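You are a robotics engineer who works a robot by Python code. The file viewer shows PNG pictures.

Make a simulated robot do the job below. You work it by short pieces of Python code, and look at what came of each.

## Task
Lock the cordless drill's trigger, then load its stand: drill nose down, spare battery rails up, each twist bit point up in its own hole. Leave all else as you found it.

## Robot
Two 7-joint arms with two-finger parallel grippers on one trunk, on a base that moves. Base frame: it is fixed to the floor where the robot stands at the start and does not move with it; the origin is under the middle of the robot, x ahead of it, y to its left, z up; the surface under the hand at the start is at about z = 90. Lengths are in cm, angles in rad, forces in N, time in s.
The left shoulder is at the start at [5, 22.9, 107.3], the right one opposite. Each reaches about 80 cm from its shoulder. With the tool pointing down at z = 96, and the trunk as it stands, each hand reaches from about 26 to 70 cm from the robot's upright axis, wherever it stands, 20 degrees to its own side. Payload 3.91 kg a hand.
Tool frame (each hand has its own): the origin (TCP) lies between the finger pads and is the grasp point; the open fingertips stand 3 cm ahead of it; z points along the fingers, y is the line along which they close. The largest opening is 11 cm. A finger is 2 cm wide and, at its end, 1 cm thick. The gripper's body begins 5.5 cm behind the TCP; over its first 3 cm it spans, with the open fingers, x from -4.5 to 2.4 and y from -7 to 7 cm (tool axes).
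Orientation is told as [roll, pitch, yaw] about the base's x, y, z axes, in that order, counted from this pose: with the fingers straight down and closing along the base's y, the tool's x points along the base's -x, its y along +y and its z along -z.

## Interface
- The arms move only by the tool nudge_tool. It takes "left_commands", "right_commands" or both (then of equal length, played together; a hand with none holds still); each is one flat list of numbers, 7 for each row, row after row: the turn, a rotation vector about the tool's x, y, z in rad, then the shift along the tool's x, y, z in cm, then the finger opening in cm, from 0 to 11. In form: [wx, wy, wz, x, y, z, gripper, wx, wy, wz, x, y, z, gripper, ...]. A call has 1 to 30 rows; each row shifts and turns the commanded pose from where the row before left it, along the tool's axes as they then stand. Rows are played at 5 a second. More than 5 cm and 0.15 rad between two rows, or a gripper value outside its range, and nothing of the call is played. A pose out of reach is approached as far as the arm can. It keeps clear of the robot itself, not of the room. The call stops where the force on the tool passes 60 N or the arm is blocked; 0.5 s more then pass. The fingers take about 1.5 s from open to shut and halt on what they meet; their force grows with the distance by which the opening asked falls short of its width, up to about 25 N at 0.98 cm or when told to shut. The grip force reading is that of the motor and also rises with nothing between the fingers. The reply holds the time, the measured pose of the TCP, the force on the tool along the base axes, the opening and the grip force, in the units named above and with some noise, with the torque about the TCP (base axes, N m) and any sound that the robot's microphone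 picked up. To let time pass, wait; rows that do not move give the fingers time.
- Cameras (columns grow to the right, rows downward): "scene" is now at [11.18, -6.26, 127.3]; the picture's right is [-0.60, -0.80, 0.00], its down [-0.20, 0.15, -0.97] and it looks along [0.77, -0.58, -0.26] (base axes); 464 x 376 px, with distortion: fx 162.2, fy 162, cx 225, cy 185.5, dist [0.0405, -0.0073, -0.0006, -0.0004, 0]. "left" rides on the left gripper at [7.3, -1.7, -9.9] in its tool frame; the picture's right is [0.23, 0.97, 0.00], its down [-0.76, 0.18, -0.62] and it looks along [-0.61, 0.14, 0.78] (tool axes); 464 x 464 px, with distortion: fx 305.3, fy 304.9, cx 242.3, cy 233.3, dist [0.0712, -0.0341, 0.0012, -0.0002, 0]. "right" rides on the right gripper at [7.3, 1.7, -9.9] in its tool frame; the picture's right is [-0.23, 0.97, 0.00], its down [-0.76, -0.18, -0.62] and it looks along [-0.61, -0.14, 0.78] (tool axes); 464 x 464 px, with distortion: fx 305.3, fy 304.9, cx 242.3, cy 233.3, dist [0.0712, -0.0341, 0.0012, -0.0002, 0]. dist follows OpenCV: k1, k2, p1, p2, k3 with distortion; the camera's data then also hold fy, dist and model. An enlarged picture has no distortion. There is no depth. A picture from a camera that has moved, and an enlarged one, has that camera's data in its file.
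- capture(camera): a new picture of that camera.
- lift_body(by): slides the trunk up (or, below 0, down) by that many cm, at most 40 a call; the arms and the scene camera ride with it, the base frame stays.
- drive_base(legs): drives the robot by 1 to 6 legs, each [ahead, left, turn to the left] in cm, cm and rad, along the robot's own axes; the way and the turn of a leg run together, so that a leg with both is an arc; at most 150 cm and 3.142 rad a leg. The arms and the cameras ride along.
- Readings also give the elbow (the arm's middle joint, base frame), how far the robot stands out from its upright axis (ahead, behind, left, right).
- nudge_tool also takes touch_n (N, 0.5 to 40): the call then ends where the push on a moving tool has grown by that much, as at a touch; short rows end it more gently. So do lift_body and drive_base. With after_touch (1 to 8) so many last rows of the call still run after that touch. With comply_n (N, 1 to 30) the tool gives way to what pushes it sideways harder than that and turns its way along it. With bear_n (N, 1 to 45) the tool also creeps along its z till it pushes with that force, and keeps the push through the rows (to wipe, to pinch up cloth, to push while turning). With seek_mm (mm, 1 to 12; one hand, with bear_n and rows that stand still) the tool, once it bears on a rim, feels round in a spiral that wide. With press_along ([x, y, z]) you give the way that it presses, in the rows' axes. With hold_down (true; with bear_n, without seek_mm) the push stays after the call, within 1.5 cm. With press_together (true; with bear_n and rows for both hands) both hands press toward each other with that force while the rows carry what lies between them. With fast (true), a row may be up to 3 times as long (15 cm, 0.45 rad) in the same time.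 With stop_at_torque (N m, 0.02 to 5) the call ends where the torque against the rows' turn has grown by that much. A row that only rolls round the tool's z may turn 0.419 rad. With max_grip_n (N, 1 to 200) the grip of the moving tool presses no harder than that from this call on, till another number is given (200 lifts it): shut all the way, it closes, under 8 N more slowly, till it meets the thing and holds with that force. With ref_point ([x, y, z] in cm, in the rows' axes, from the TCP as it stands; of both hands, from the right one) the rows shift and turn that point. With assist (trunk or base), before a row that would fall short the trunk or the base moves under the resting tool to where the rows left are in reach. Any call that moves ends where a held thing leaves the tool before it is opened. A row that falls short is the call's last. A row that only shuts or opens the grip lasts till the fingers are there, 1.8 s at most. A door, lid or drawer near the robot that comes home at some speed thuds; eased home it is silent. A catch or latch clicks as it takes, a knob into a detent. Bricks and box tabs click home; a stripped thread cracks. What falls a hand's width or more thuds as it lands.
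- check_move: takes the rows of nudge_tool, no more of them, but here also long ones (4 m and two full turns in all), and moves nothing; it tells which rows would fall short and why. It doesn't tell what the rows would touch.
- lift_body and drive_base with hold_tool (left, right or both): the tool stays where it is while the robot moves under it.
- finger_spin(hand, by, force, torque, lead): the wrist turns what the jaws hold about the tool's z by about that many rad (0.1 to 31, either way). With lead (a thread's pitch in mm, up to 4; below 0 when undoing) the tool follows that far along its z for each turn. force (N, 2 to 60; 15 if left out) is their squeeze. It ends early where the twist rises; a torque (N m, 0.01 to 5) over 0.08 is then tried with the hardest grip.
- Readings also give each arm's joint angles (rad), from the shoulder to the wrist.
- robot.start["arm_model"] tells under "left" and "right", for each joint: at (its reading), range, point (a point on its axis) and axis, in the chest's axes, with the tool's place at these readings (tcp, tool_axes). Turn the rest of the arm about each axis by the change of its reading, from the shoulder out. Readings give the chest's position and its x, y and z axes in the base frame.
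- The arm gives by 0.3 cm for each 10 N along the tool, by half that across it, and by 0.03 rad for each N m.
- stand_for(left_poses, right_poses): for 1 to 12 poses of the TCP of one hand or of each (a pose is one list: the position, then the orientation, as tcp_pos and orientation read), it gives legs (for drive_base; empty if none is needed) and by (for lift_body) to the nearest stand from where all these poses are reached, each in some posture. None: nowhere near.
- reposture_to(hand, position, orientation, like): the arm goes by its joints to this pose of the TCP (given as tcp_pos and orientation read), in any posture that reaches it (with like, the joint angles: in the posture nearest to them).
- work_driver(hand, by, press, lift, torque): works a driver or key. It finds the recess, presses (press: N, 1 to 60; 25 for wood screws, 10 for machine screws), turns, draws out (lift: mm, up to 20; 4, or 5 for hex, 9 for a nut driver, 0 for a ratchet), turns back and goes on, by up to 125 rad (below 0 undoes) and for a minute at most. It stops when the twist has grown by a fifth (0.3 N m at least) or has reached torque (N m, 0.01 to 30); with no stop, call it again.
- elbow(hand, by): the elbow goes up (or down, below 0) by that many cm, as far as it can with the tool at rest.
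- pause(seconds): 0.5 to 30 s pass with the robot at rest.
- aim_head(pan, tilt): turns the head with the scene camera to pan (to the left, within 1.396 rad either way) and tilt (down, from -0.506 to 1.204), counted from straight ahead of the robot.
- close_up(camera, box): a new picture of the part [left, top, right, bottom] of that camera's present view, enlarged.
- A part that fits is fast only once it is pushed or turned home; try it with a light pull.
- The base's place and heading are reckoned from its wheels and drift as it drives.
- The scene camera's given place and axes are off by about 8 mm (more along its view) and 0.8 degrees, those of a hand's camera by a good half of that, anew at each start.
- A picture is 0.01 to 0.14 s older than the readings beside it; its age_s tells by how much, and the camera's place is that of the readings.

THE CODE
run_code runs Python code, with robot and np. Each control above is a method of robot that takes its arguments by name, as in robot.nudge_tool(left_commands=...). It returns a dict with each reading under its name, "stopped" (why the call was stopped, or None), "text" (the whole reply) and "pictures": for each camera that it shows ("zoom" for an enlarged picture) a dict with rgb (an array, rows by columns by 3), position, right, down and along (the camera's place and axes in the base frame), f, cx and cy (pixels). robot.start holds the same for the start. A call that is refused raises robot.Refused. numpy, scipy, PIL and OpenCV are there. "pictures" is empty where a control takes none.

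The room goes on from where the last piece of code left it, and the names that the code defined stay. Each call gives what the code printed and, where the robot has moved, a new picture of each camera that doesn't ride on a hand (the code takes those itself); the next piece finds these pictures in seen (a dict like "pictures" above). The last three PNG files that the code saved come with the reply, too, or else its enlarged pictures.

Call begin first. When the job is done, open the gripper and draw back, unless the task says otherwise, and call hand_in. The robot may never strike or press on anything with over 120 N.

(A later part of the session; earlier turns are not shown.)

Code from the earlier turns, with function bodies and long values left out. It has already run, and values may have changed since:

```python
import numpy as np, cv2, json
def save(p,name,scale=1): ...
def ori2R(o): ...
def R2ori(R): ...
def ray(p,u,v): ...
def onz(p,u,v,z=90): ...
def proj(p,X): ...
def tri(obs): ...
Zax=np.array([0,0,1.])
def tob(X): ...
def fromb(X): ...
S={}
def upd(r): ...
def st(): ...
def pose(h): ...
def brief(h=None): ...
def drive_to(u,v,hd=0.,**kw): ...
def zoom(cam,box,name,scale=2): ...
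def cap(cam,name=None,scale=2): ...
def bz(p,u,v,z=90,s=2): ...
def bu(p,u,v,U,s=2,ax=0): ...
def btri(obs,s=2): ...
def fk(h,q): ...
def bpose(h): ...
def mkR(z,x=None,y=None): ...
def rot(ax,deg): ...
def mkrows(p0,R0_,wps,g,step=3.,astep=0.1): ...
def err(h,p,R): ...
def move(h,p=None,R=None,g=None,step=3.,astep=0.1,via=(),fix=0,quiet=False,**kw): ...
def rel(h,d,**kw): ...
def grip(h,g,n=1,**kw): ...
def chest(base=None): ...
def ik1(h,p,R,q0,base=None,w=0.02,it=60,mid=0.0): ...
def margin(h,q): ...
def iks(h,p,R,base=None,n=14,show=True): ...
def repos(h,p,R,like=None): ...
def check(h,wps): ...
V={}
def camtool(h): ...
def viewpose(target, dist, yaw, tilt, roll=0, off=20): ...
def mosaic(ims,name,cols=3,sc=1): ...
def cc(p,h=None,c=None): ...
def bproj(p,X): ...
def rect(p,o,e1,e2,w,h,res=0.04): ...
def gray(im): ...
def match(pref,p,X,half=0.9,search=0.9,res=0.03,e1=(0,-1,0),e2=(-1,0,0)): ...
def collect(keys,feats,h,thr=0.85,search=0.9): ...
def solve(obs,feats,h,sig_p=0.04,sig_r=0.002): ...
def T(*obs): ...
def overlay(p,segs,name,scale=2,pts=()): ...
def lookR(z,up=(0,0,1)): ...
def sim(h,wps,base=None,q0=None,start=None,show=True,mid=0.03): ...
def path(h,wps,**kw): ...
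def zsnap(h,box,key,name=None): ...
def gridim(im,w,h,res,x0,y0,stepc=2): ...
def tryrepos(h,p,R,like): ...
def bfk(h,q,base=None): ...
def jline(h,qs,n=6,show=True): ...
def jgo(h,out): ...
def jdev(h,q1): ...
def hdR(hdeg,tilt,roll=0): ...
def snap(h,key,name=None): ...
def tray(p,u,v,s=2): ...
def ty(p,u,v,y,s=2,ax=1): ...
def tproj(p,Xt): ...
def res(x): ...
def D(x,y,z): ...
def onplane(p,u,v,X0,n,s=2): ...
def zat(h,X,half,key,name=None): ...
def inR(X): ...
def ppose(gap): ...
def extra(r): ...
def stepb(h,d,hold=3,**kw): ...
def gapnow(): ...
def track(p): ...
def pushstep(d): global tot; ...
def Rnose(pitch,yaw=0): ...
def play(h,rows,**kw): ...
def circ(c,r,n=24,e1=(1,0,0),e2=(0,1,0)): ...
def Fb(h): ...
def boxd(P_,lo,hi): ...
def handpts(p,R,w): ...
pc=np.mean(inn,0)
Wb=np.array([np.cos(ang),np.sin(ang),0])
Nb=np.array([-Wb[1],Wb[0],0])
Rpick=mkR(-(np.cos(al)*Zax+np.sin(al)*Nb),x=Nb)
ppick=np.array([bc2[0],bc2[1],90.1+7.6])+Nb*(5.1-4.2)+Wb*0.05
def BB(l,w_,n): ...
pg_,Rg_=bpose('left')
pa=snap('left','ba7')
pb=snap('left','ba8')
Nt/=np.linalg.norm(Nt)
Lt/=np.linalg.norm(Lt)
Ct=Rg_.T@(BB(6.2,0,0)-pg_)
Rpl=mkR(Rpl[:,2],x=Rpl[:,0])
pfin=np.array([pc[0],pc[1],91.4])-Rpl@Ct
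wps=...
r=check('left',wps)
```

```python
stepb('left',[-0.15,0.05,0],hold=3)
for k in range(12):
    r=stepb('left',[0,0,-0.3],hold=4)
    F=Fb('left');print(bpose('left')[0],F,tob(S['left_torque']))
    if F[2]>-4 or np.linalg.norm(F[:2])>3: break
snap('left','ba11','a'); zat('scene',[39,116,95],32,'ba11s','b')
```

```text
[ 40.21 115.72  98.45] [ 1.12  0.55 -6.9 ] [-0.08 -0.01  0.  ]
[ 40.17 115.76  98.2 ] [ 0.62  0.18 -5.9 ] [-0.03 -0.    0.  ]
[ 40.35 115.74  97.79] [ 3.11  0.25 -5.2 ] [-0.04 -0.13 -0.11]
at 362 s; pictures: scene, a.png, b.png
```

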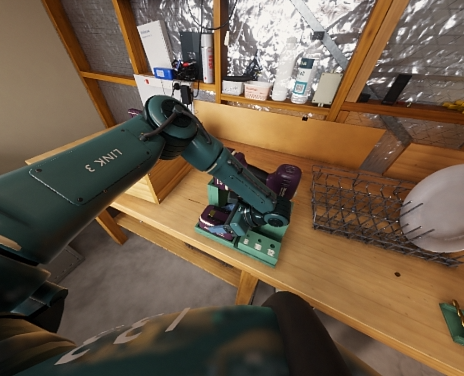

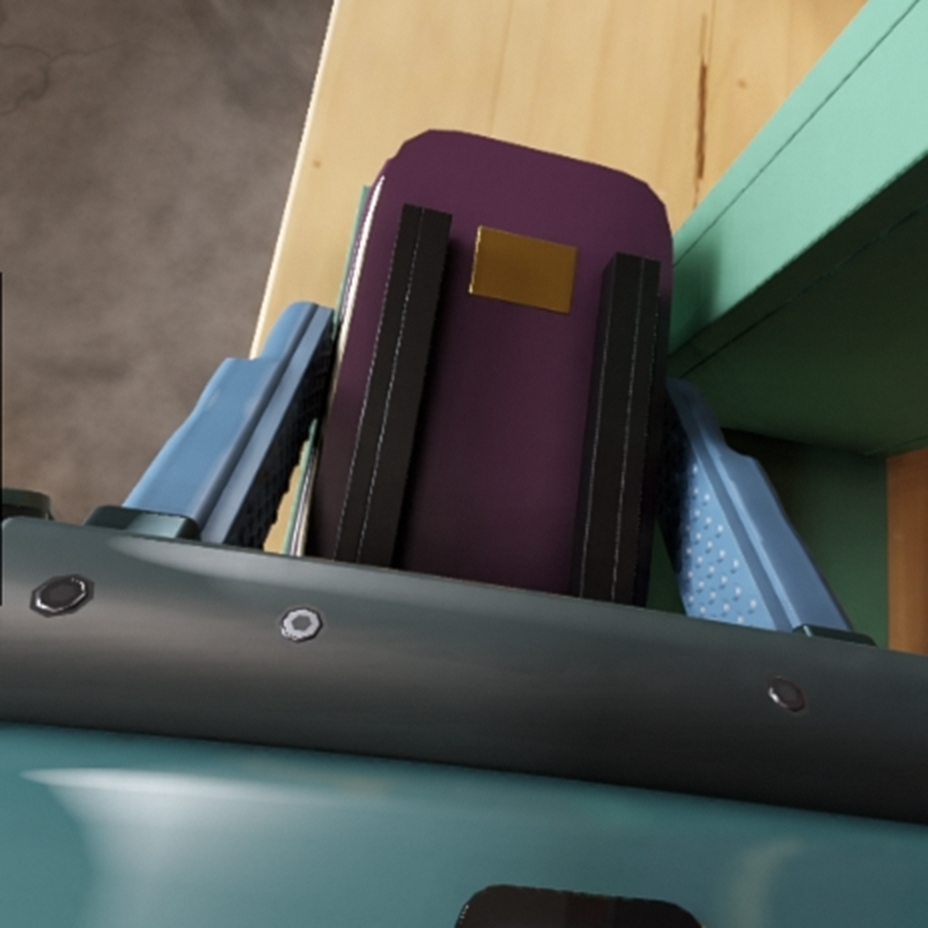

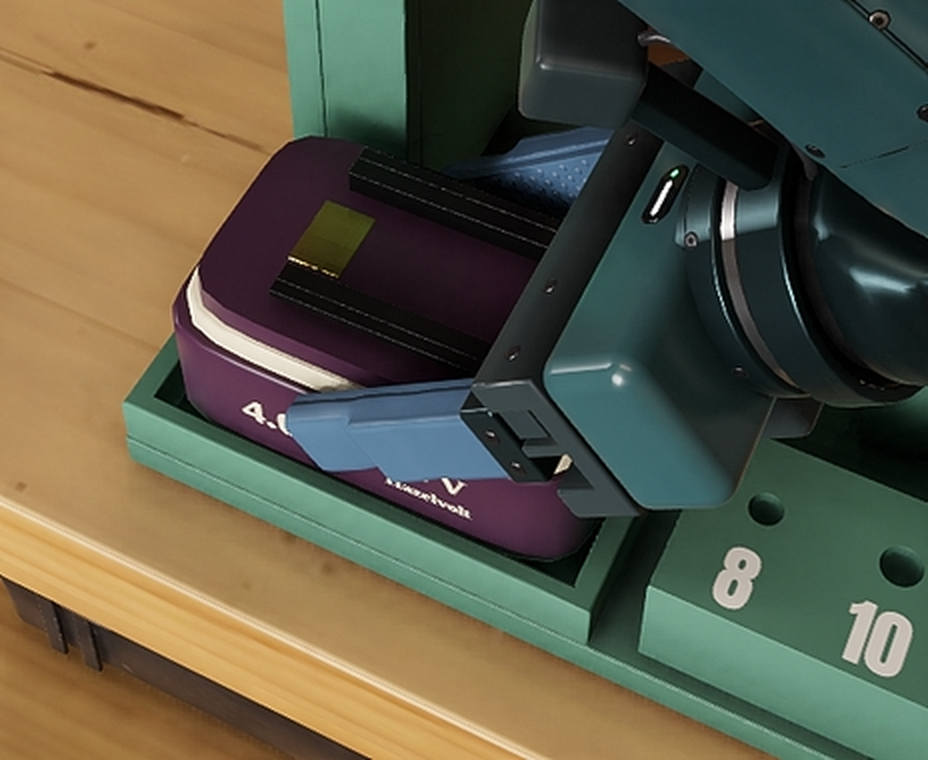

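```python
stepb('left',[0.25,0.0,0],hold=3); print(Fb('left'))
for k in range(10):
    r=stepb('left',[0,0,-0.25],hold=4)
    F=Fb('left');print(bpose('left')[0],F,tob(S['left_torque']))
    if F[2]>-2.5 or np.linalg.norm(F[:2])>3.5: break
snap('left','ba11','a'); zat('scene',[39,116,95],32,'ba11s','b')
```

```text
[-0.52  0.12 -6.  ]
[ 40.45 115.91  97.56] [ 0.12 -0.7  -7.  ] [-0.08 -0.02  0.03]
[ 40.44 115.92  97.33] [-0.75  1.02 -7.3 ] [-0.1  -0.    0.03]
[ 40.41 115.81  97.13] [ 0.24 -0.53 -7.6 ] [-0.09  0.01  0.  ]
[ 40.35 115.79  96.8 ] [-0.08  0.06 -6.2 ] [-0.1   0.03  0.03]
[ 40.41 115.75  96.59] [2.31 0.33 0.5 ] [ 0.2   0.11 -0.01]
at 368 s; pictures: scene, a.png, b.png
```

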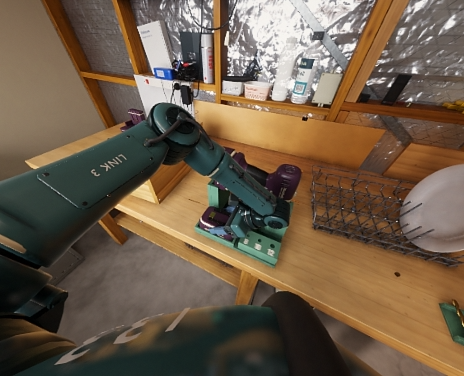

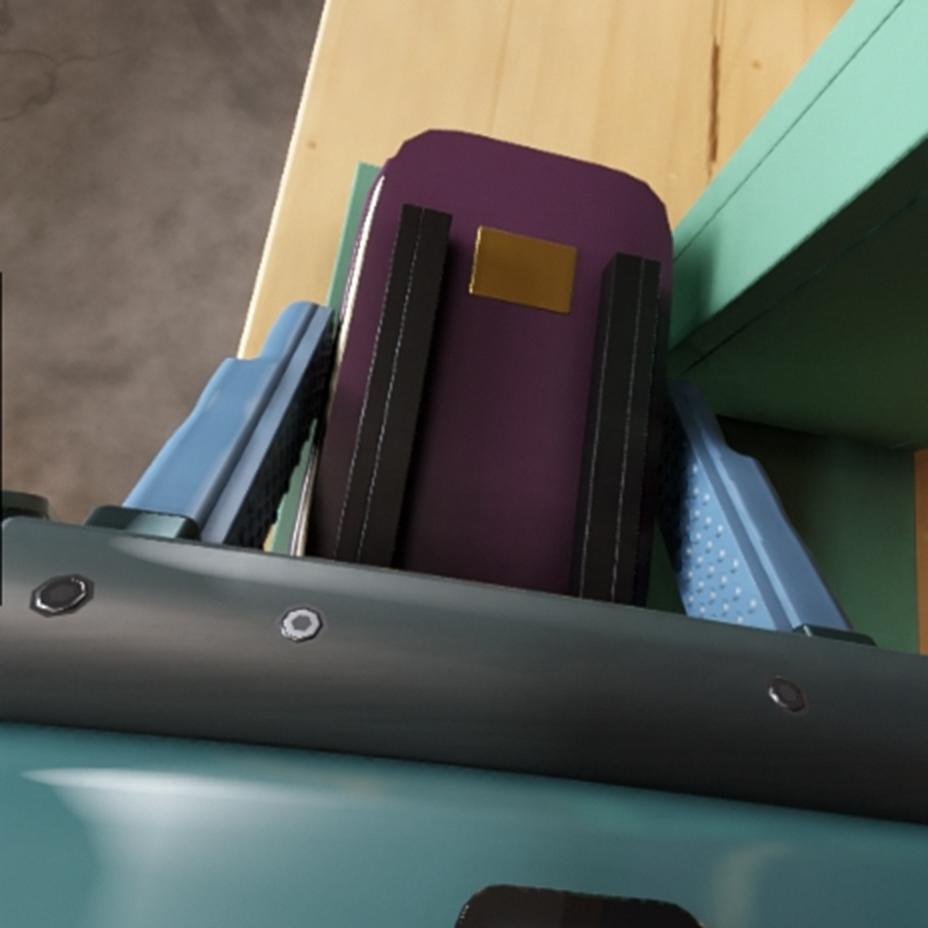

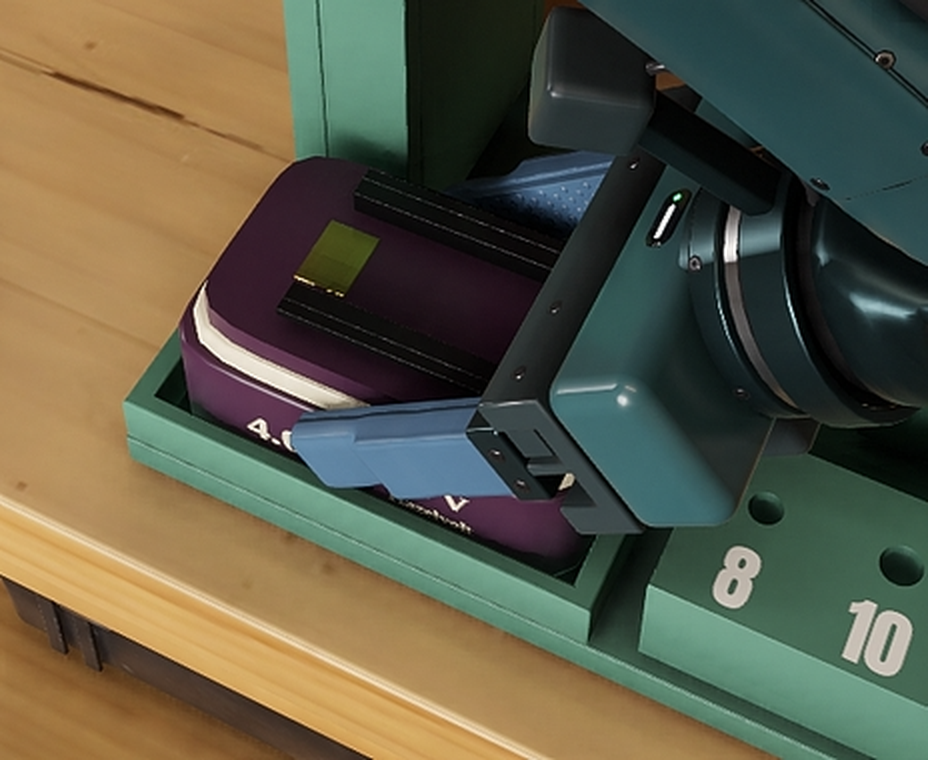

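```python
for g_ in(7.4,8.0,8.7): grip('left',g_,n=2)
rel('left',[0,-1.0,3.0],step=0.6,touch_n=4); rel('left',[-0.15,-0.5,2.0],step=0.7,touch_n=4); rel('left',[-3,-0.5,4],step=1,touch_n=4); st()
snap('left','ba12','a')
wps=[([34,116,112],hdR(90,60)),([34,114,118],hdR(45,80))]
sim('left',wps); r=check('left',wps)
```

```text
left w 7.73 gf 7.8 F [ 0.3   0.77 -4.6 ]
left w 8.03 gf 0.0 F [0.02 0.72 0.6 ]
left w 8.73 gf 0.1 F [ 0.28 -0.81 -0.6 ]
left at [ 40.39 114.79  99.43] err [-0.01  0.02 -0.4 ] [-0.17  0.    0.11] F [ 0.92  0.09 -1.3 ] w 8.73
left at [ 40.27 114.2  101.43] err [ 0.03 -0.09  0.  ] [0. 0. 0.] F [-1.   -0.03  0.1 ] w 8.73
left at [ 37.29 113.98 105.28] err [ 0.02  0.28 -0.15] [0. 0. 0.] F [-0.78 -0.06 -0.8 ] w 8.73
   [ 34. 116. 112.] q [ 1.98  0.36 -1.95  2.04  1.75 -1.73 -0.15] e 0.0 m 0.28 elb [ 27.52 134.06 138.58] wr [ 33.99 106.51 128.46]
   [ 34. 114. 118.] q [ 1.97  0.61 -1.66  2.14  1.78 -1.61 -1.  ] e 0.0 m 0.37 elb [ 23.49 140.6  137.63] wr [ 31.66 111.68 136.71]
every row is in reach
at 378 s; pictures: scene, a.png
```

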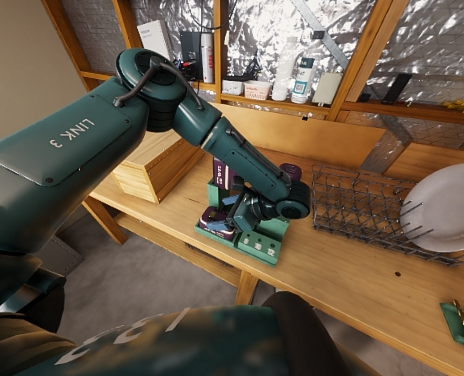

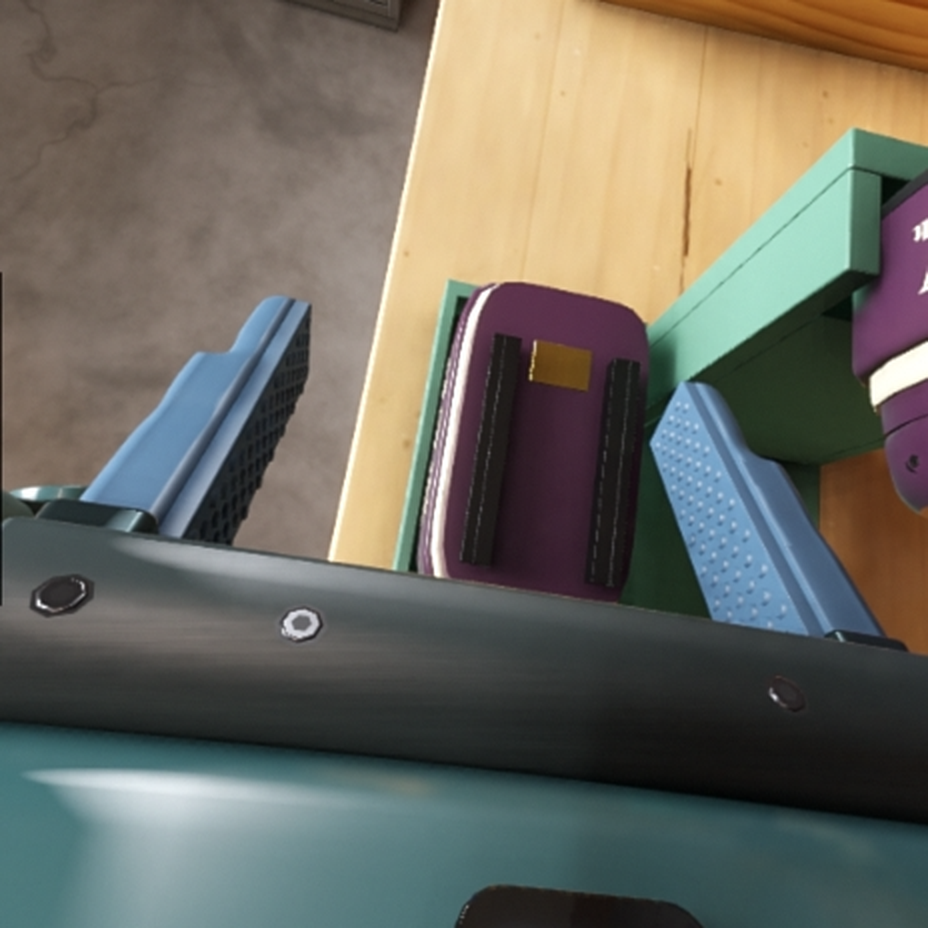

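```python
path('left',[([34,116,112],hdR(90,60)),([34,116,119],hdR(45,80)),([33,118,123],hdR(0,80))]); st()
zat('scene',[42,112,99],55,'ba13s','a')
for base in[(-8,55,0,120),(-12,55,0,120),(-10,62,0,118),(-14,60,0,115),(-6,50,0.2,120)]:
    print(base)
    for nm,p,R in(('pick',[43,50,94],hdR(0,90)),('pickhi',[43,50,108],hdR(0,90)),('ins',[38,102,102],hdR(0,0)),('ins15',[38,102,102],hdR(0,15))):
        q,e,pts=ik1('left',p,R,[1.5,0.6,-1.4,1.7,1.0,-1.5,-1.8],base,mid=0.1);print('  ',nm,q,round(e,2),round(margin('left',q),2),pts[3],pts[5])
```

```text
left at [ 32.98 117.93 123.22] err [-0.02 -0.07  0.22] [ 0.23 -0.03 -0.29] F [-0.14 -0.02 -0.5 ] w 8.73
(-8, 55, 0, 120)
   pick [ 1.38 -0.01 -1.51  1.09  1.38 -1.54 -2.05] 0.0 0.4 [ 27.47  75.71 114.33] [ 43.    50.01 113.  ]
   pickhi [ 1.66 -0.01 -1.46  1.09  1.6  -1.7  -2.04] 0.0 0.3 [ 27.85  75.65 122.93] [ 43.    50.01 127.  ]
   ins [ 0.67  1.66 -1.37  1.96 -1.22 -0.76 -0.44] 0.0 0.55 [ -3.26 108.95 120.98] [ 19.   102.01 102.01]
   ins15 [ 0.89  1.74 -1.44  2.03 -0.77 -0.41 -0.82] 0.0 0.48 [ -5.33 108.8  122.21] [ 19.65 102.01 106.92]
(-12, 55, 0, 120)
   pick [ 1.37 -0.11 -1.44  0.81  1.32 -1.55 -2.23] 0.0 0.29 [ 23.04  72.45 114.23] [ 43.    50.01 113.  ]
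   pickhi [ 1.64 -0.11 -1.41  0.81  1.51 -1.73 -2.22] 0.0 0.28 [ 23.49  72.4  122.35] [ 43.    50.01 127.  ]
   ins [ 0.67  1.56 -1.27  1.86 -1.17 -0.66 -0.5 ] 0.0 0.66 [ -5.12 108.88 118.58] [ 19.   102.01 102.  ]
   ins15 [ 0.82  1.62 -1.29  1.92 -0.61 -0.36 -0.98] 0.0 0.59 [ -6.4  108.96 120.21] [ 19.65 102.01 106.92]
(-10, 62, 0, 118)
   pick [ 1.4  -0.34 -1.38  0.59  1.28 -1.57 -2.23] 0.0 0.06 [ 23.19  72.61 113.56] [ 43.    50.01 113.  ]
   pickhi [ 1.68 -0.38 -1.32  0.51  1.43 -1.76 -2.25] 0.0 0.02 [ 22.89  71.67 121.53] [ 43.    50.01 127.  ]
   ins [ 0.65  1.56 -1.24  2.11 -0.91 -0.78 -0.83] 0.0 0.4 [ -3.22 115.89 116.75] [ 19.   102.01 102.  ]
   ins15 [ 0.78  1.63 -1.22  2.17 -0.32 -0.58 -1.28] 0.0 0.34 [ -4.39 115.96 118.38] [ 19.65 102.01 106.92]
(-14, 60, 0, 115)
   pick [ 1.53 -0.4  -1.57  0.34  1.54 -1.53 -2.41] 0.89 0.01 [ 18.8   69.08 113.92] [ 42.4   50.48 113.02]
   pickhi [ 1.8  -0.4  -1.57  0.31  1.72 -1.72 -2.42] 2.12 0.01 [ 18.1   69.08 121.3 ] [ 41.57  51.1  126.76]
   ins [ 0.77  1.53 -1.2   2.   -0.79 -0.62 -0.9 ] 0.0 0.51 [ -6.27 113.8  113.24] [ 19.   102.01 102.  ]
   ins15 [ 0.9   1.57 -1.18  2.04 -0.03 -0.47 -1.55] 0.0 0.47 [ -6.94 113.89 114.36] [ 19.65 102.01 106.92]
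(-6, 50, 0.2, 120)
   pick [ 1.38 -0.11 -1.53  1.08  1.38 -1.54 -2.15] 0.0 0.29 [ 24.91  73.98 114.43] [ 43.    50.01 113.  ]
   pickhi [ 1.67 -0.12 -1.47  1.08  1.61 -1.7  -2.14] 0.0 0.28 [ 25.26  73.97 123.15] [ 43.    50.01 127.  ]
   ins [ 0.64  1.44 -1.14  1.77 -1.46 -0.49 -0.3 ] 0.0 0.75 [ -7.63 104.16 115.8 ] [ 19.   102.01 102.01]
   ins15 [ 0.71  1.49 -1.09  1.83 -0.68 -0.17 -1.01] 0.0 0.68 [ -8.42 104.28 117.45] [ 19.65 102.01 106.92]
at 383 s; pictures: scene, a.png
```

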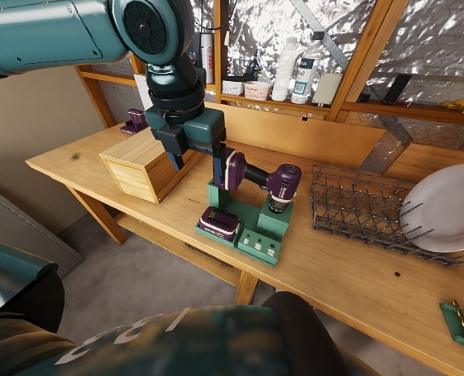

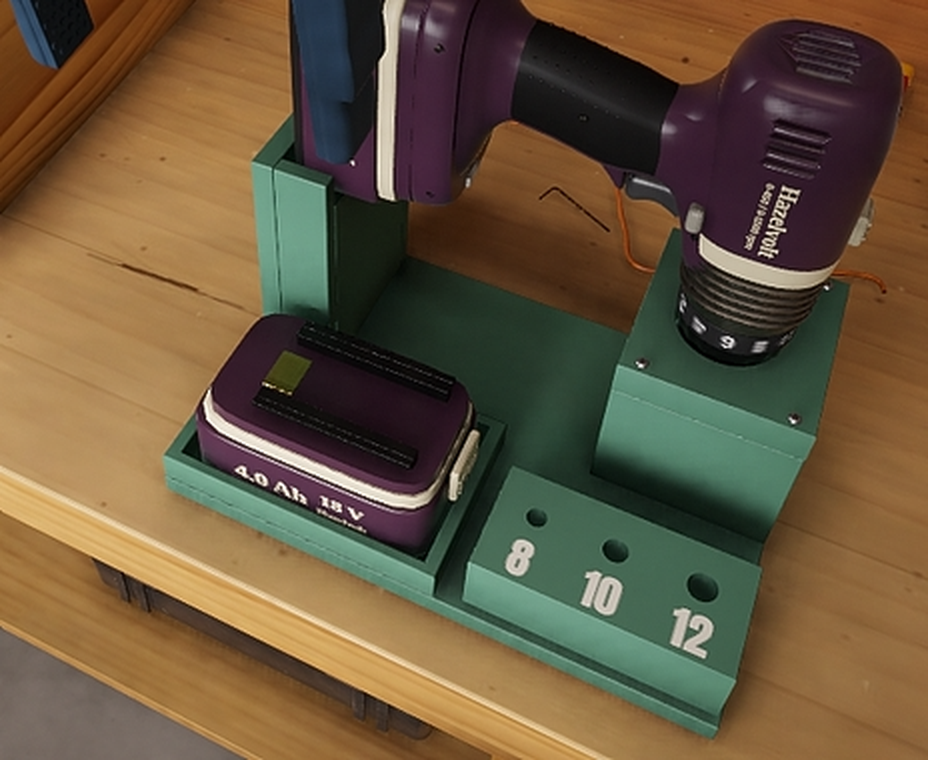

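```python
drive_to(-8,97,0.0); drive_to(-8,56,0.0); upd(robot.lift_body(by=-5)); upd(robot.aim_head(pan=0.0,tilt=0.65)); brief()
grip('left',11)
wps=[([38,56,112],hdR(0,80)),([44,50,106],hdR(0,75))]
sim('left',wps); path('left',wps); st(); snap('left','t1','a')
move('left',[40,58,105],hdR(-35,60)); st(); snap('left','t2','b')
zat('scene',[43,50,92],35,'t3s','c')
```

```text
left p [ 27.61  71.36 118.2 ] z [ 0.17 -0.02 -0.98] y [-0.16 -0.99 -0.  ] F [-1.01 -0.39 -0.2 ] T [-0.01 -0.01 -0.02] w 8.73 gf 0.2 q [ 2.05  0.83 -1.57  2.19  1.88 -1.61 -1.92] elb [ 17.22 100.95 132.99]
right p [ 32.16  22.52 122.94] z [ 0.57  0.09 -0.82] y [ 0.17 -0.99  0.  ] F [ 0.11 -0.2  -0.5 ] T [-0.01 -0.01  0.03] w 6.55 gf 0.1 q [ 1.    1.31 -0.3   2.18  1.5  -1.73 -2.59] elb [  5.12   3.9  119.61]
t 391.5 base [-7.99 56.97] hd -0.004 chest z 122.63 stopped None
left w 11.0 gf 0.1 F [ 0.16 -0.12 -0.4 ]
   [ 38.  56. 112.] q [ 1.84  0.25 -1.64  1.62  1.66 -1.52 -1.77] e 0.0 m 0.49 elb [ 26.74  85.   130.72] wr [ 34.7   56.01 130.71]
   [ 44.  50. 106.] q [ 1.7   0.02 -1.7   1.29  1.48 -1.41 -1.85] e 0.0 m 0.42 elb [ 28.03  77.89 126.45] wr [ 39.09  50.01 124.35]
left at [ 44.1   49.96 106.  ] err [ 0.1  -0.04  0.  ] [-0.11  0.1   0.04] F [0.56 0.1  0.3 ] w 11.0
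left at [ 39.91  58.08 105.19] err [-0.09  0.08  0.19] [-0.4   0.11 -0.17] F [1.11 0.19 0.8 ] w 11.0
at 398 s; pictures: scene, a.png, b.png, c.png
```

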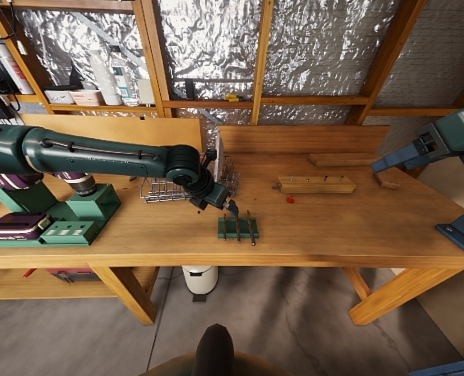

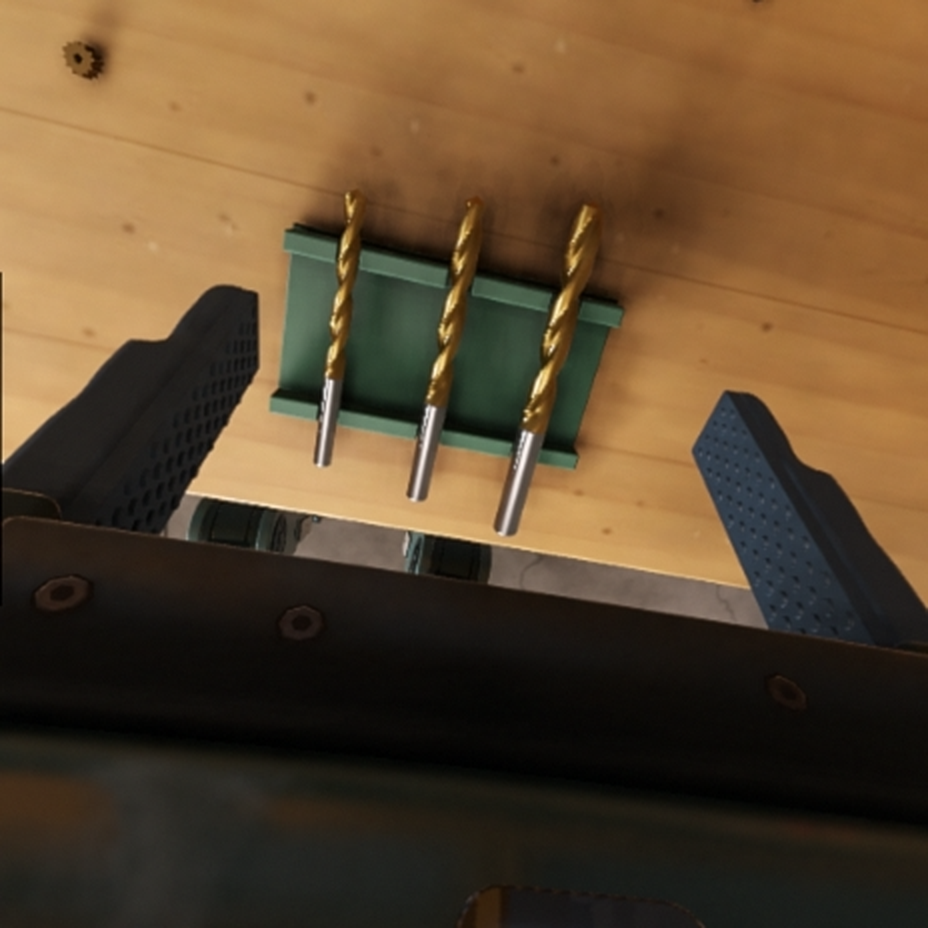

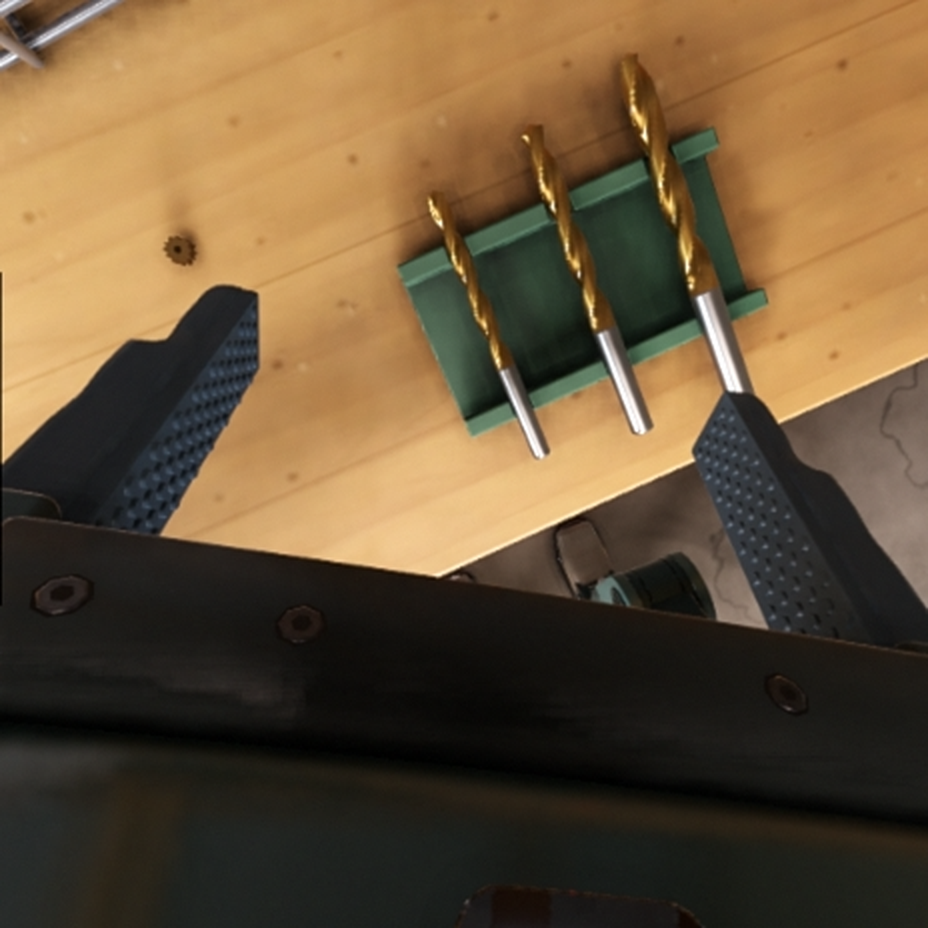

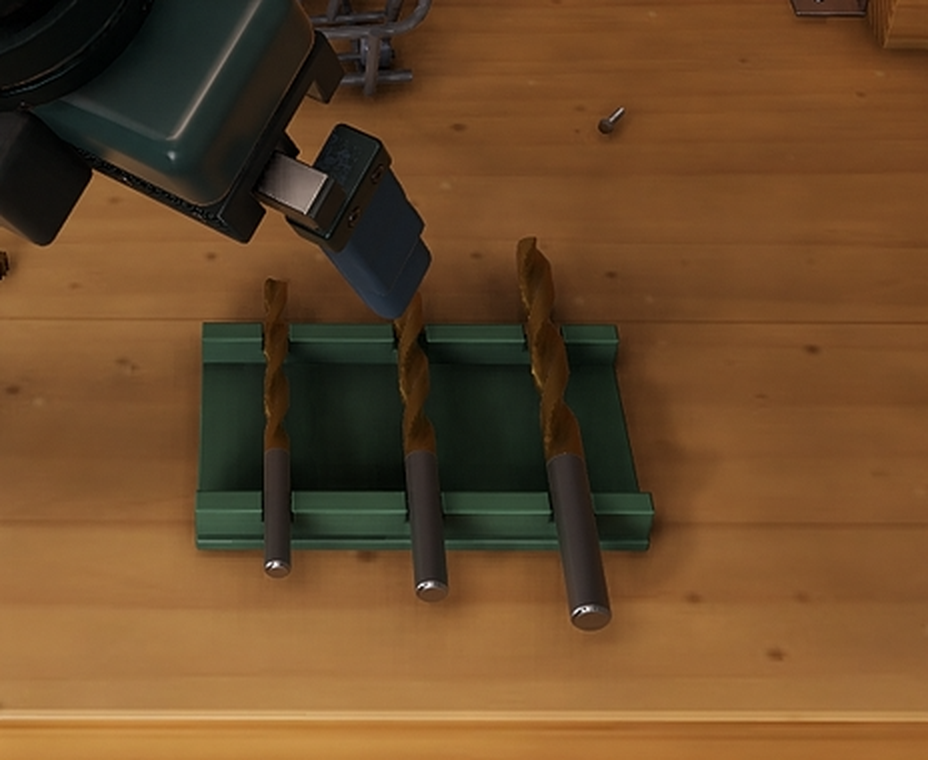

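```python
for n,a,b in [('tip8',(354,191),(434,192)),('bd8',(333,379),(509,369)),('end8',(322,464),(542,456)),('tip10',(476,199),(532,125)),('bd10',(435,405),(608,331)),('end10',(417,497),(643,431)),('tip12',(591,205),(629,56)),('bd12',(532,432),(707,292)),('tray c1',(286,230),(397,267)),('tray c2',(622,309),(713,128)),('tray c3',(270,408),(472,436)),('tray c4',(576,468),(768,303)),('gear',(79,59),(178,249)),('spot',(767,327),(843,64))]:
    X,e=T(('t1',*a,2),('t2',*b,2));print(n,X,e)
ims=[gridim(rect(cc(V[k]),[43,50,92.0],[0,-1,0],[-1,0,0],16,20,0.025)[0],16,20,0.025,-50,43,2) for k in('t1','t2')]
mosaic(ims,'a',2)
```

```text
tip8 [48.08 55.27 92.04] [0.08 0.08]
bd8 [40.56 55.25 91.86] [0.09 0.09]
end8 [36.41 55.34 91.63] [0.03 0.03]
tip10 [48.83 50.7  92.09] [0.08 0.08]
bd10 [40.3  50.74 91.94] [0.1 0.1]
end10 [35.55 50.76 91.67] [0.05 0.05]
tip12 [49.56 46.33 92.37] [0.07 0.07]
bd12 [40.03 46.26 92.18] [0.04 0.04]
tray c1 [46.14 57.77 91.54] [0.04 0.04]
tray c2 [46.   43.74 91.81] [0.1 0.1]
tray c3 [38.54 57.84 91.41] [0.1 0.1]
tray c4 [38.44 43.59 91.55] [0.05 0.05]
gear [50.14 65.42 90.75] [0.04 0.04]
spot [46.4  36.39 90.01] [0.05 0.05]
at 398 s; pictures: a.png
```

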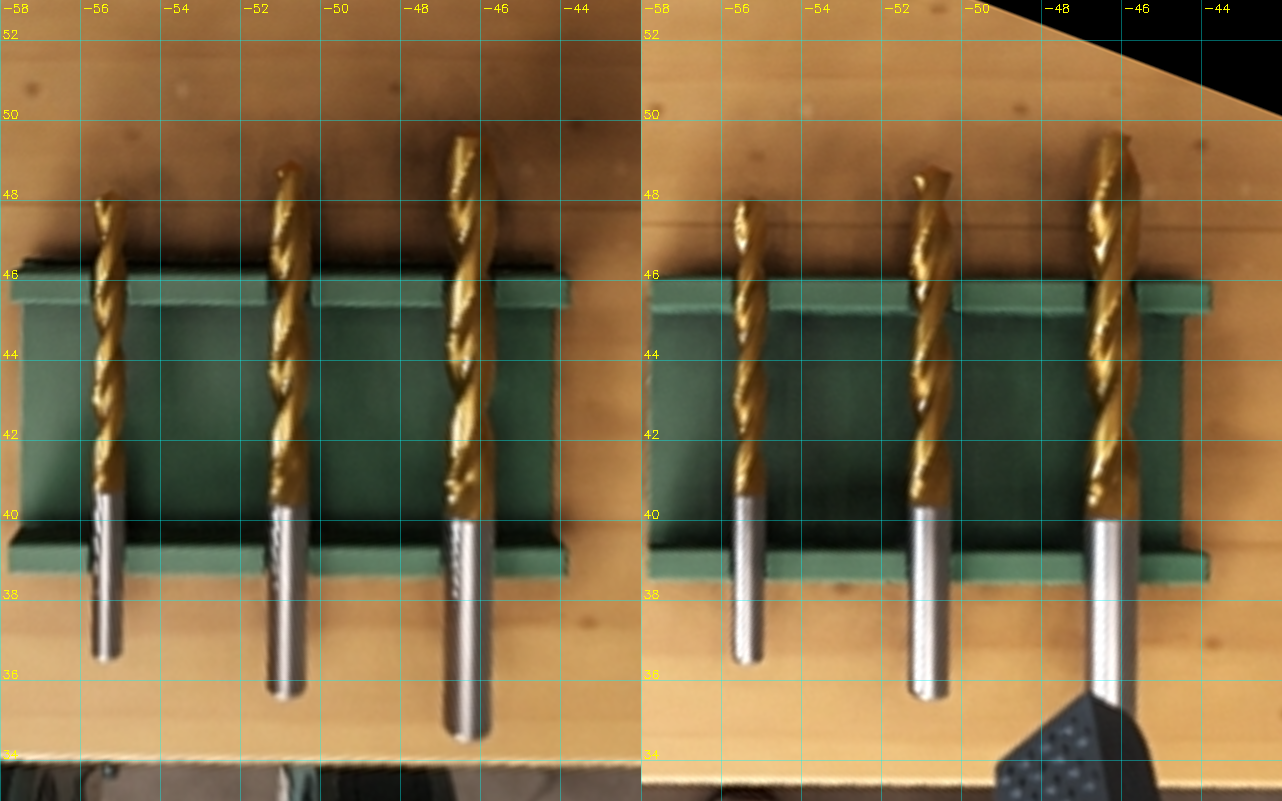

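```python
wps=[([36,66,112],hdR(0,70)),([31,90,112],hdR(0,35)),([30,102,108],hdR(0,12))]
sim('left',wps); r=check('left',wps)
path('left',wps); st(); brief('left'); snap('left','h1','a')
move('left',[31,102.5,102],hdR(0,0)); st(); brief('left'); snap('left','h2','b')
```

```text
[ 36.  66. 112.] q [ 1.91  0.6  -1.69  2.02  1.5  -1.47 -1.71] e 0.0 m 0.49 elb [ 22.6   95.25 130.84] wr [ 29.5   66.01 129.85]
   [ 31.  90. 112.] q [ 1.88  1.75 -1.81  2.5   0.88 -0.99 -2.19] e 2.32 m 0.01 elb [ -5.97 110.38 120.74] wr [ 17.    91.13 123.24]
   [ 30. 102. 108.] q [ 1.88  2.19 -2.15  2.3   0.1  -0.21 -1.99] e 1.44 m 0.21 elb [-18.09 105.85 116.22] wr [ 11.42 102.01 111.95]
left hand would fall short: row 2, 3 (row 2: joint 4 at its end (1 is at the shoulder); short by 7.9 cm and 0.192 rad; another posture of the arm reaches the last pose; with assist the robot looks for a place from which the rows are in reach)
  >> ['left hand out of reach, approached as far as the arm can: row 14 (row 14: joint 4 at its end (1 is at the shoulder); short by 2.5 cm and 0.07 rad)']
left at [ 32.73  82.11 111.89] err [  2.73 -19.89   3.89] [ 0.16 34.4  -0.38] F [-0.58 -0.82 -0.9 ] w 11.0
left p [ 32.71  82.12 111.92] z [ 0.69 -0.   -0.72] y [-0.01 -1.   -0.  ] F [ 0.28 -0.81  0.  ] T [-0.02  0.01  0.  ] w 11.0 gf 0.1 q [ 2.01  1.33 -1.89  2.51  1.   -1.28 -1.86] elb [  6.19 108.74 125.85]
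t 401.6 base [-7.99 56.97] hd -0.004 chest z 122.41 stopped None
  >> ['left hand out of reach, approached as far as the arm can: row 1 (row 1: joint 4 at its end (1 is at the shoulder); short by 2.3 cm and 0.087 rad)']
left at [ 32.69  82.34 111.7 ] err [  1.69 -20.16   9.7 ] [ 0.18 45.82 -0.31] F [ 0.52 -0.12 -0.5 ] w 11.0
left p [ 32.69  82.34 111.71] z [ 0.7  -0.   -0.72] y [-0.01 -1.   -0.  ] F [-1.01 -0.39  0.  ] T [-0.04  0.01  0.03] w 11.0 gf 0.1 q [ 2.01  1.34 -1.9   2.51  0.98 -1.27 -1.87] elb [  5.85 109.02 125.61]
t 402.6 base [-7.99 56.97] hd -0.004 chest z 122.59 stopped None
at 403 s; pictures: scene, a.png, b.png
```

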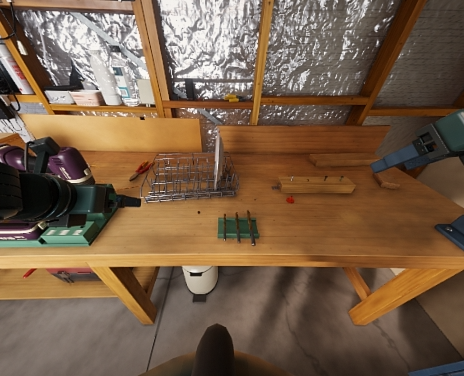

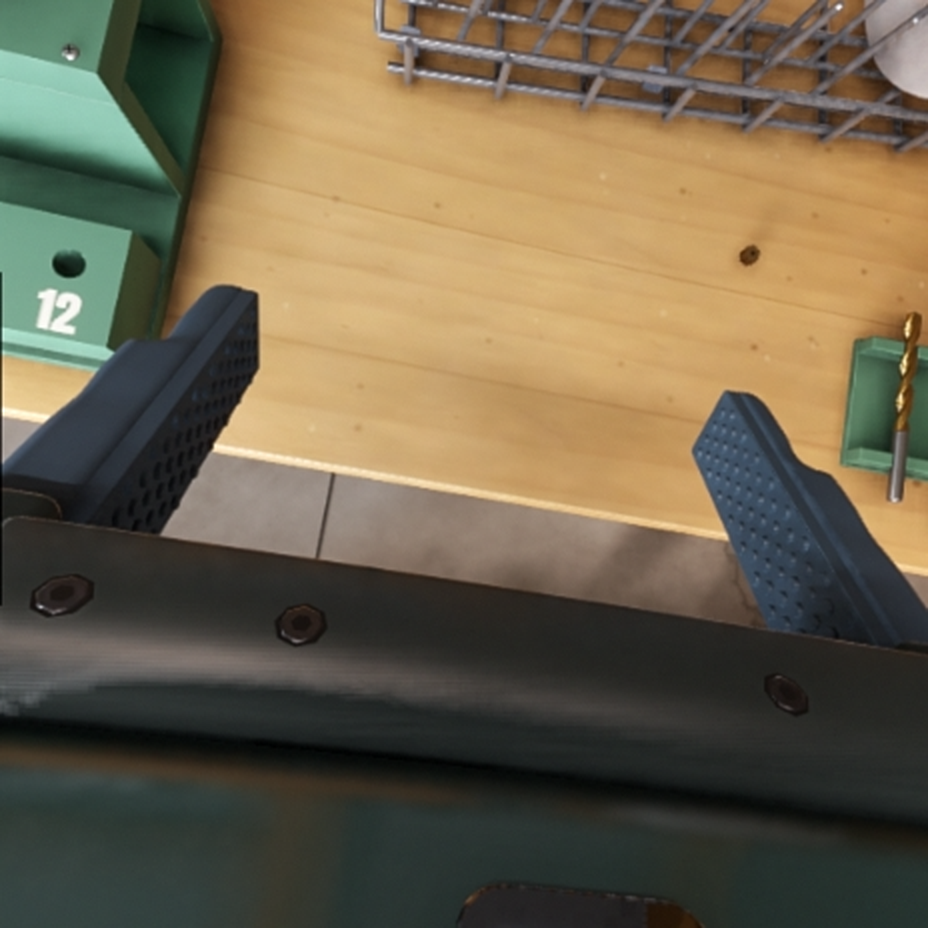

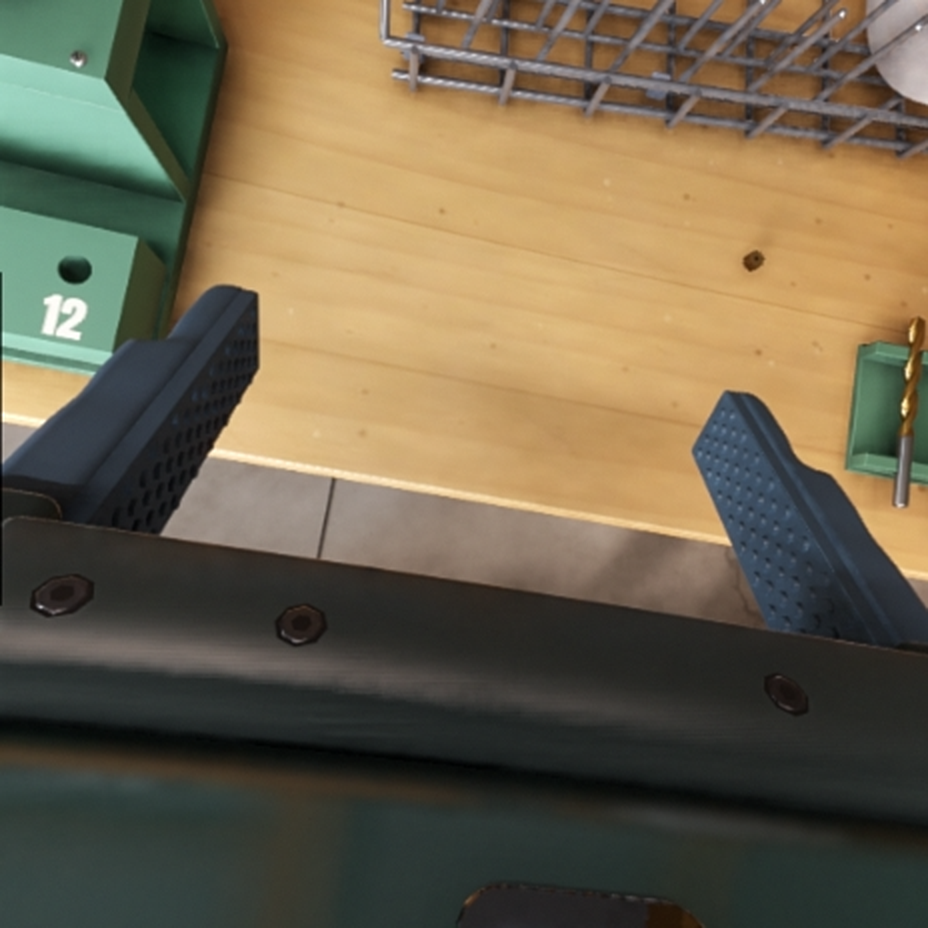

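```python
wps=[([43,55,108],hdR(0,90)),([42,68,109],hdR(0,55)),([39,84,107],hdR(0,20)),([36,100,106],hdR(0,0)),([37.5,102,101],hdR(0,0)),([30,102,101],hdR(0,0))]
for base in[(-8,57,0,122),(-12,50,0,120),(-12,50,0,114),(-14,52,-0.1,118)]:
    print(base); q0,e,_=ik1('left',[43,46,94],hdR(0,90),[1.5,0.1,-1.6,1.1,1.4,-1.5,-2],base); print(q0,e); sim('left',wps,base,q0,(np.array([43,46,94.]),hdR(0,90)),mid=0.02)
```

```text
(-8, 57, 0, 122)
[ 1.39 -0.24 -1.6   0.79  1.44 -1.46 -2.1 ] 2.117469758618572e-05
   [ 43.  55. 108.] q [ 1.61  0.09 -1.46  1.2   1.56 -1.69 -2.03] e 0.0 m 0.31 elb [ 28.02  80.82 123.37] wr [ 43.    55.01 127.  ]
   [ 42.  68. 109.] q [ 1.66  0.64 -1.59  2.01  1.05 -1.46 -1.75] e 0.0 m 0.51 elb [ 22.89  96.93 124.25] wr [ 31.1   68.01 124.56]
   [ 39.  84. 107.] q [ 1.38  1.32 -1.73  2.4   0.   -1.08 -1.53] e 0.0 m 0.12 elb [  6.41 109.43 119.86] wr [ 21.15  84.01 113.5 ]
   [ 36. 100. 106.] q [ 1.14  1.72 -1.79  2.15 -1.09 -0.75 -0.67] e 0.0 m 0.36 elb [ -5.53 110.86 122.69] wr [ 17.   100.01 106.  ]
   [ 37.5 102.  101. ] q [ 1.05  1.59 -1.82  1.96 -1.22 -0.83 -0.51] e 0.0 m 0.55 elb [ -2.15 110.94 120.94] wr [ 18.5  102.01 101.  ]
   [ 30. 102. 101.] q [ 0.93  1.76 -1.87  2.11 -1.36 -0.96 -0.44] e 0.0 m 0.4 elb [ -6.48 110.72 123.86] wr [ 11.   102.01 101.01]
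(-12, 50, 0, 120)
[ 1.44 -0.07 -1.58  0.85  1.47 -1.48 -2.21] 1.184607552237908e-06
   [ 43.  55. 108.] q [ 1.64  0.21 -1.45  1.14  1.58 -1.72 -2.21] e 0.0 m 0.29 elb [ 23.62  77.54 122.49] wr [ 43.    55.01 127.  ]
   [ 42.  68. 109.] q [ 1.65  0.8  -1.52  1.9   1.11 -1.38 -2.01] e 0.0 m 0.61 elb [ 15.91  93.81 121.84] wr [ 31.1   68.01 124.56]
   [ 39.  84. 107.] q [ 1.33  1.44 -1.56  2.21  0.18 -0.78 -1.7 ] e 0.0 m 0.3 elb [ -1.25 103.4  118.61] wr [ 21.15  84.01 113.5 ]
   [ 36. 100. 106.] q [ 1.19  1.7  -1.7   1.9  -1.25 -0.54 -0.39] e 0.0 m 0.62 elb [ -9.03 103.9  120.53] wr [ 17.   100.01 106.01]
   [ 37.5 102.  101. ] q [ 1.1   1.58 -1.74  1.71 -1.4  -0.65 -0.22] e 0.0 m 0.81 elb [ -5.58 103.92 118.9 ] wr [ 18.5  102.01 101.01]
   [ 30. 102. 101.] q [ 1.    1.76 -1.78  1.88 -1.48 -0.77 -0.18] e 0.0 m 0.63 elb [-10.62 103.7  121.83] wr [ 11.   102.01 101.01]
(-12, 50, 0, 114)
[ 1.53 -0.06 -1.53  0.89  1.52 -1.58 -2.2 ] 8.523349821228622e-07
   [ 43.  55. 108.] q [ 1.74  0.18 -1.42  1.06  1.63 -1.81 -2.24] e 0.0 m 0.19 elb [ 23.34  76.52 119.64] wr [ 43.    55.01 127.  ]
   [ 42.  68. 109.] q [ 1.75  0.78 -1.46  1.85  1.23 -1.47 -2.07] e 0.0 m 0.54 elb [ 16.02  93.29 118.46] wr [ 31.1   68.01 124.56]
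   [ 39.  84. 107.] q [ 1.48  1.46 -1.49  2.24  0.46 -0.83 -1.9 ] e 0.0 m 0.28 elb [ -1.73 103.52 113.67] wr [ 21.15  84.01 113.5 ]
   [ 36. 100. 106.] q [ 1.66  1.8  -1.91  1.97 -0.98 -0.29 -0.69] e 0.0 m 0.54 elb [-12.05 103.54 112.89] wr [ 17.   100.01 106.  ]
   [ 37.5 102.  101. ] q [ 1.66  1.7  -2.08  1.81 -1.34 -0.42 -0.32] e 0.0 m 0.49 elb [ -9.07 103.88 112.83] wr [ 18.5  102.01 101.01]
   [ 30. 102. 101.] q [ 1.57  1.94 -2.02  1.99 -1.54 -0.41 -0.2 ] e 0.0 m 0.52 elb [-16.51 102.46 113.12] wr [ 11.   102.01 101.01]
(-14, 52, -0.1, 118)
[ 1.47 -0.01 -1.56  0.83  1.49 -1.51 -2.2 ] 9.284477891109963e-07
   [ 43.  55. 108.] q [ 1.68  0.27 -1.44  1.1   1.59 -1.76 -2.2 ] e 0.0 m 0.25 elb [ 23.96  77.6  121.46] wr [ 43.    55.01 127.  ]
   [ 42.  68. 109.] q [ 1.69  0.86 -1.5   1.89  1.14 -1.43 -2.  ] e 0.0 m 0.57 elb [ 16.94  94.23 120.63] wr [ 31.1   68.01 124.56]
   [ 39.  84. 107.] q [ 1.4   1.53 -1.56  2.25  0.25 -0.84 -1.72] e 0.0 m 0.26 elb [ -0.33 104.68 117.43] wr [ 21.15  84.01 113.5 ]
   [ 36. 100. 106.] q [ 1.46  1.84 -1.89  1.97 -1.12 -0.48 -0.54] e 0.0 m 0.54 elb [-10.03 105.18 118.1 ] wr [ 17.   100.01 106.  ]
   [ 37.5 102.  101. ] q [ 1.39  1.71 -1.98  1.8  -1.31 -0.61 -0.31] e 0.0 m 0.58 elb [ -6.29 105.35 117.68] wr [ 18.5  102.01 101.01]
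   [ 30. 102. 101.] q [ 1.29  1.92 -1.98  1.97 -1.45 -0.68 -0.25] e 0.0 m 0.54 elb [-12.39 104.79 119.69] wr [ 11.   102.01 101.01]
at 403 s; pictures: none, as the robot has not moved
```

```python
def go(h,wps,**kw):
    r=check(h,wps)
    if 'every row' not in r['text']: raise RuntimeError('not in reach')
    return path(h,wps,**kw)
go('left',[([40,82,108],hdR(0,25)),([37,94,106],hdR(0,8)),([35,102.5,104],hdR(0,0))]); st(); brief('left'); snap('left','h1','a')
go('left',[([31,102.5,101],hdR(0,0))]); st(); brief('left'); snap('left','h2','b')
```

```text
every row is in reach
left at [ 35.08 102.44 104.04] err [ 0.08 -0.06  0.04] [ 0.03  0.1  -0.22] F [-0.65 -0.4   0.1 ] w 11.0
left p [ 35.05 102.42 104.09] z [ 1. -0. -0.] y [-0. -1. -0.] F [0.65 0.4  0.  ] T [-0.03 -0.05  0.02] w 11.0 gf 0.1 q [ 1.52  1.77 -2.21  2.06 -1.29 -0.7  -0.51] elb [ -7.04 110.13 121.68]
t 405.9 base [-7.99 56.97] hd -0.004 chest z 122.65 stopped None
every row is in reach
left at [ 31.05 102.64 101.18] err [0.05 0.14 0.18] [0.01 0.1  0.24] F [ 0.28 -0.81  1.  ] w 11.0
left p [ 31.05 102.65 101.19] z [ 1.  0. -0.] y [ 0. -1. -0.] F [0.56 0.1  0.  ] T [ 0.02 -0.01  0.03] w 11.0 gf 0.1 q [ 1.38  1.78 -2.25  2.05 -1.41 -0.87 -0.43] elb [ -7.35 110.   122.44]
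t 407.6 base [-7.99 56.97] hd -0.004 chest z 122.99 stopped None
at 408 s; pictures: scene, a.png, b.png
```

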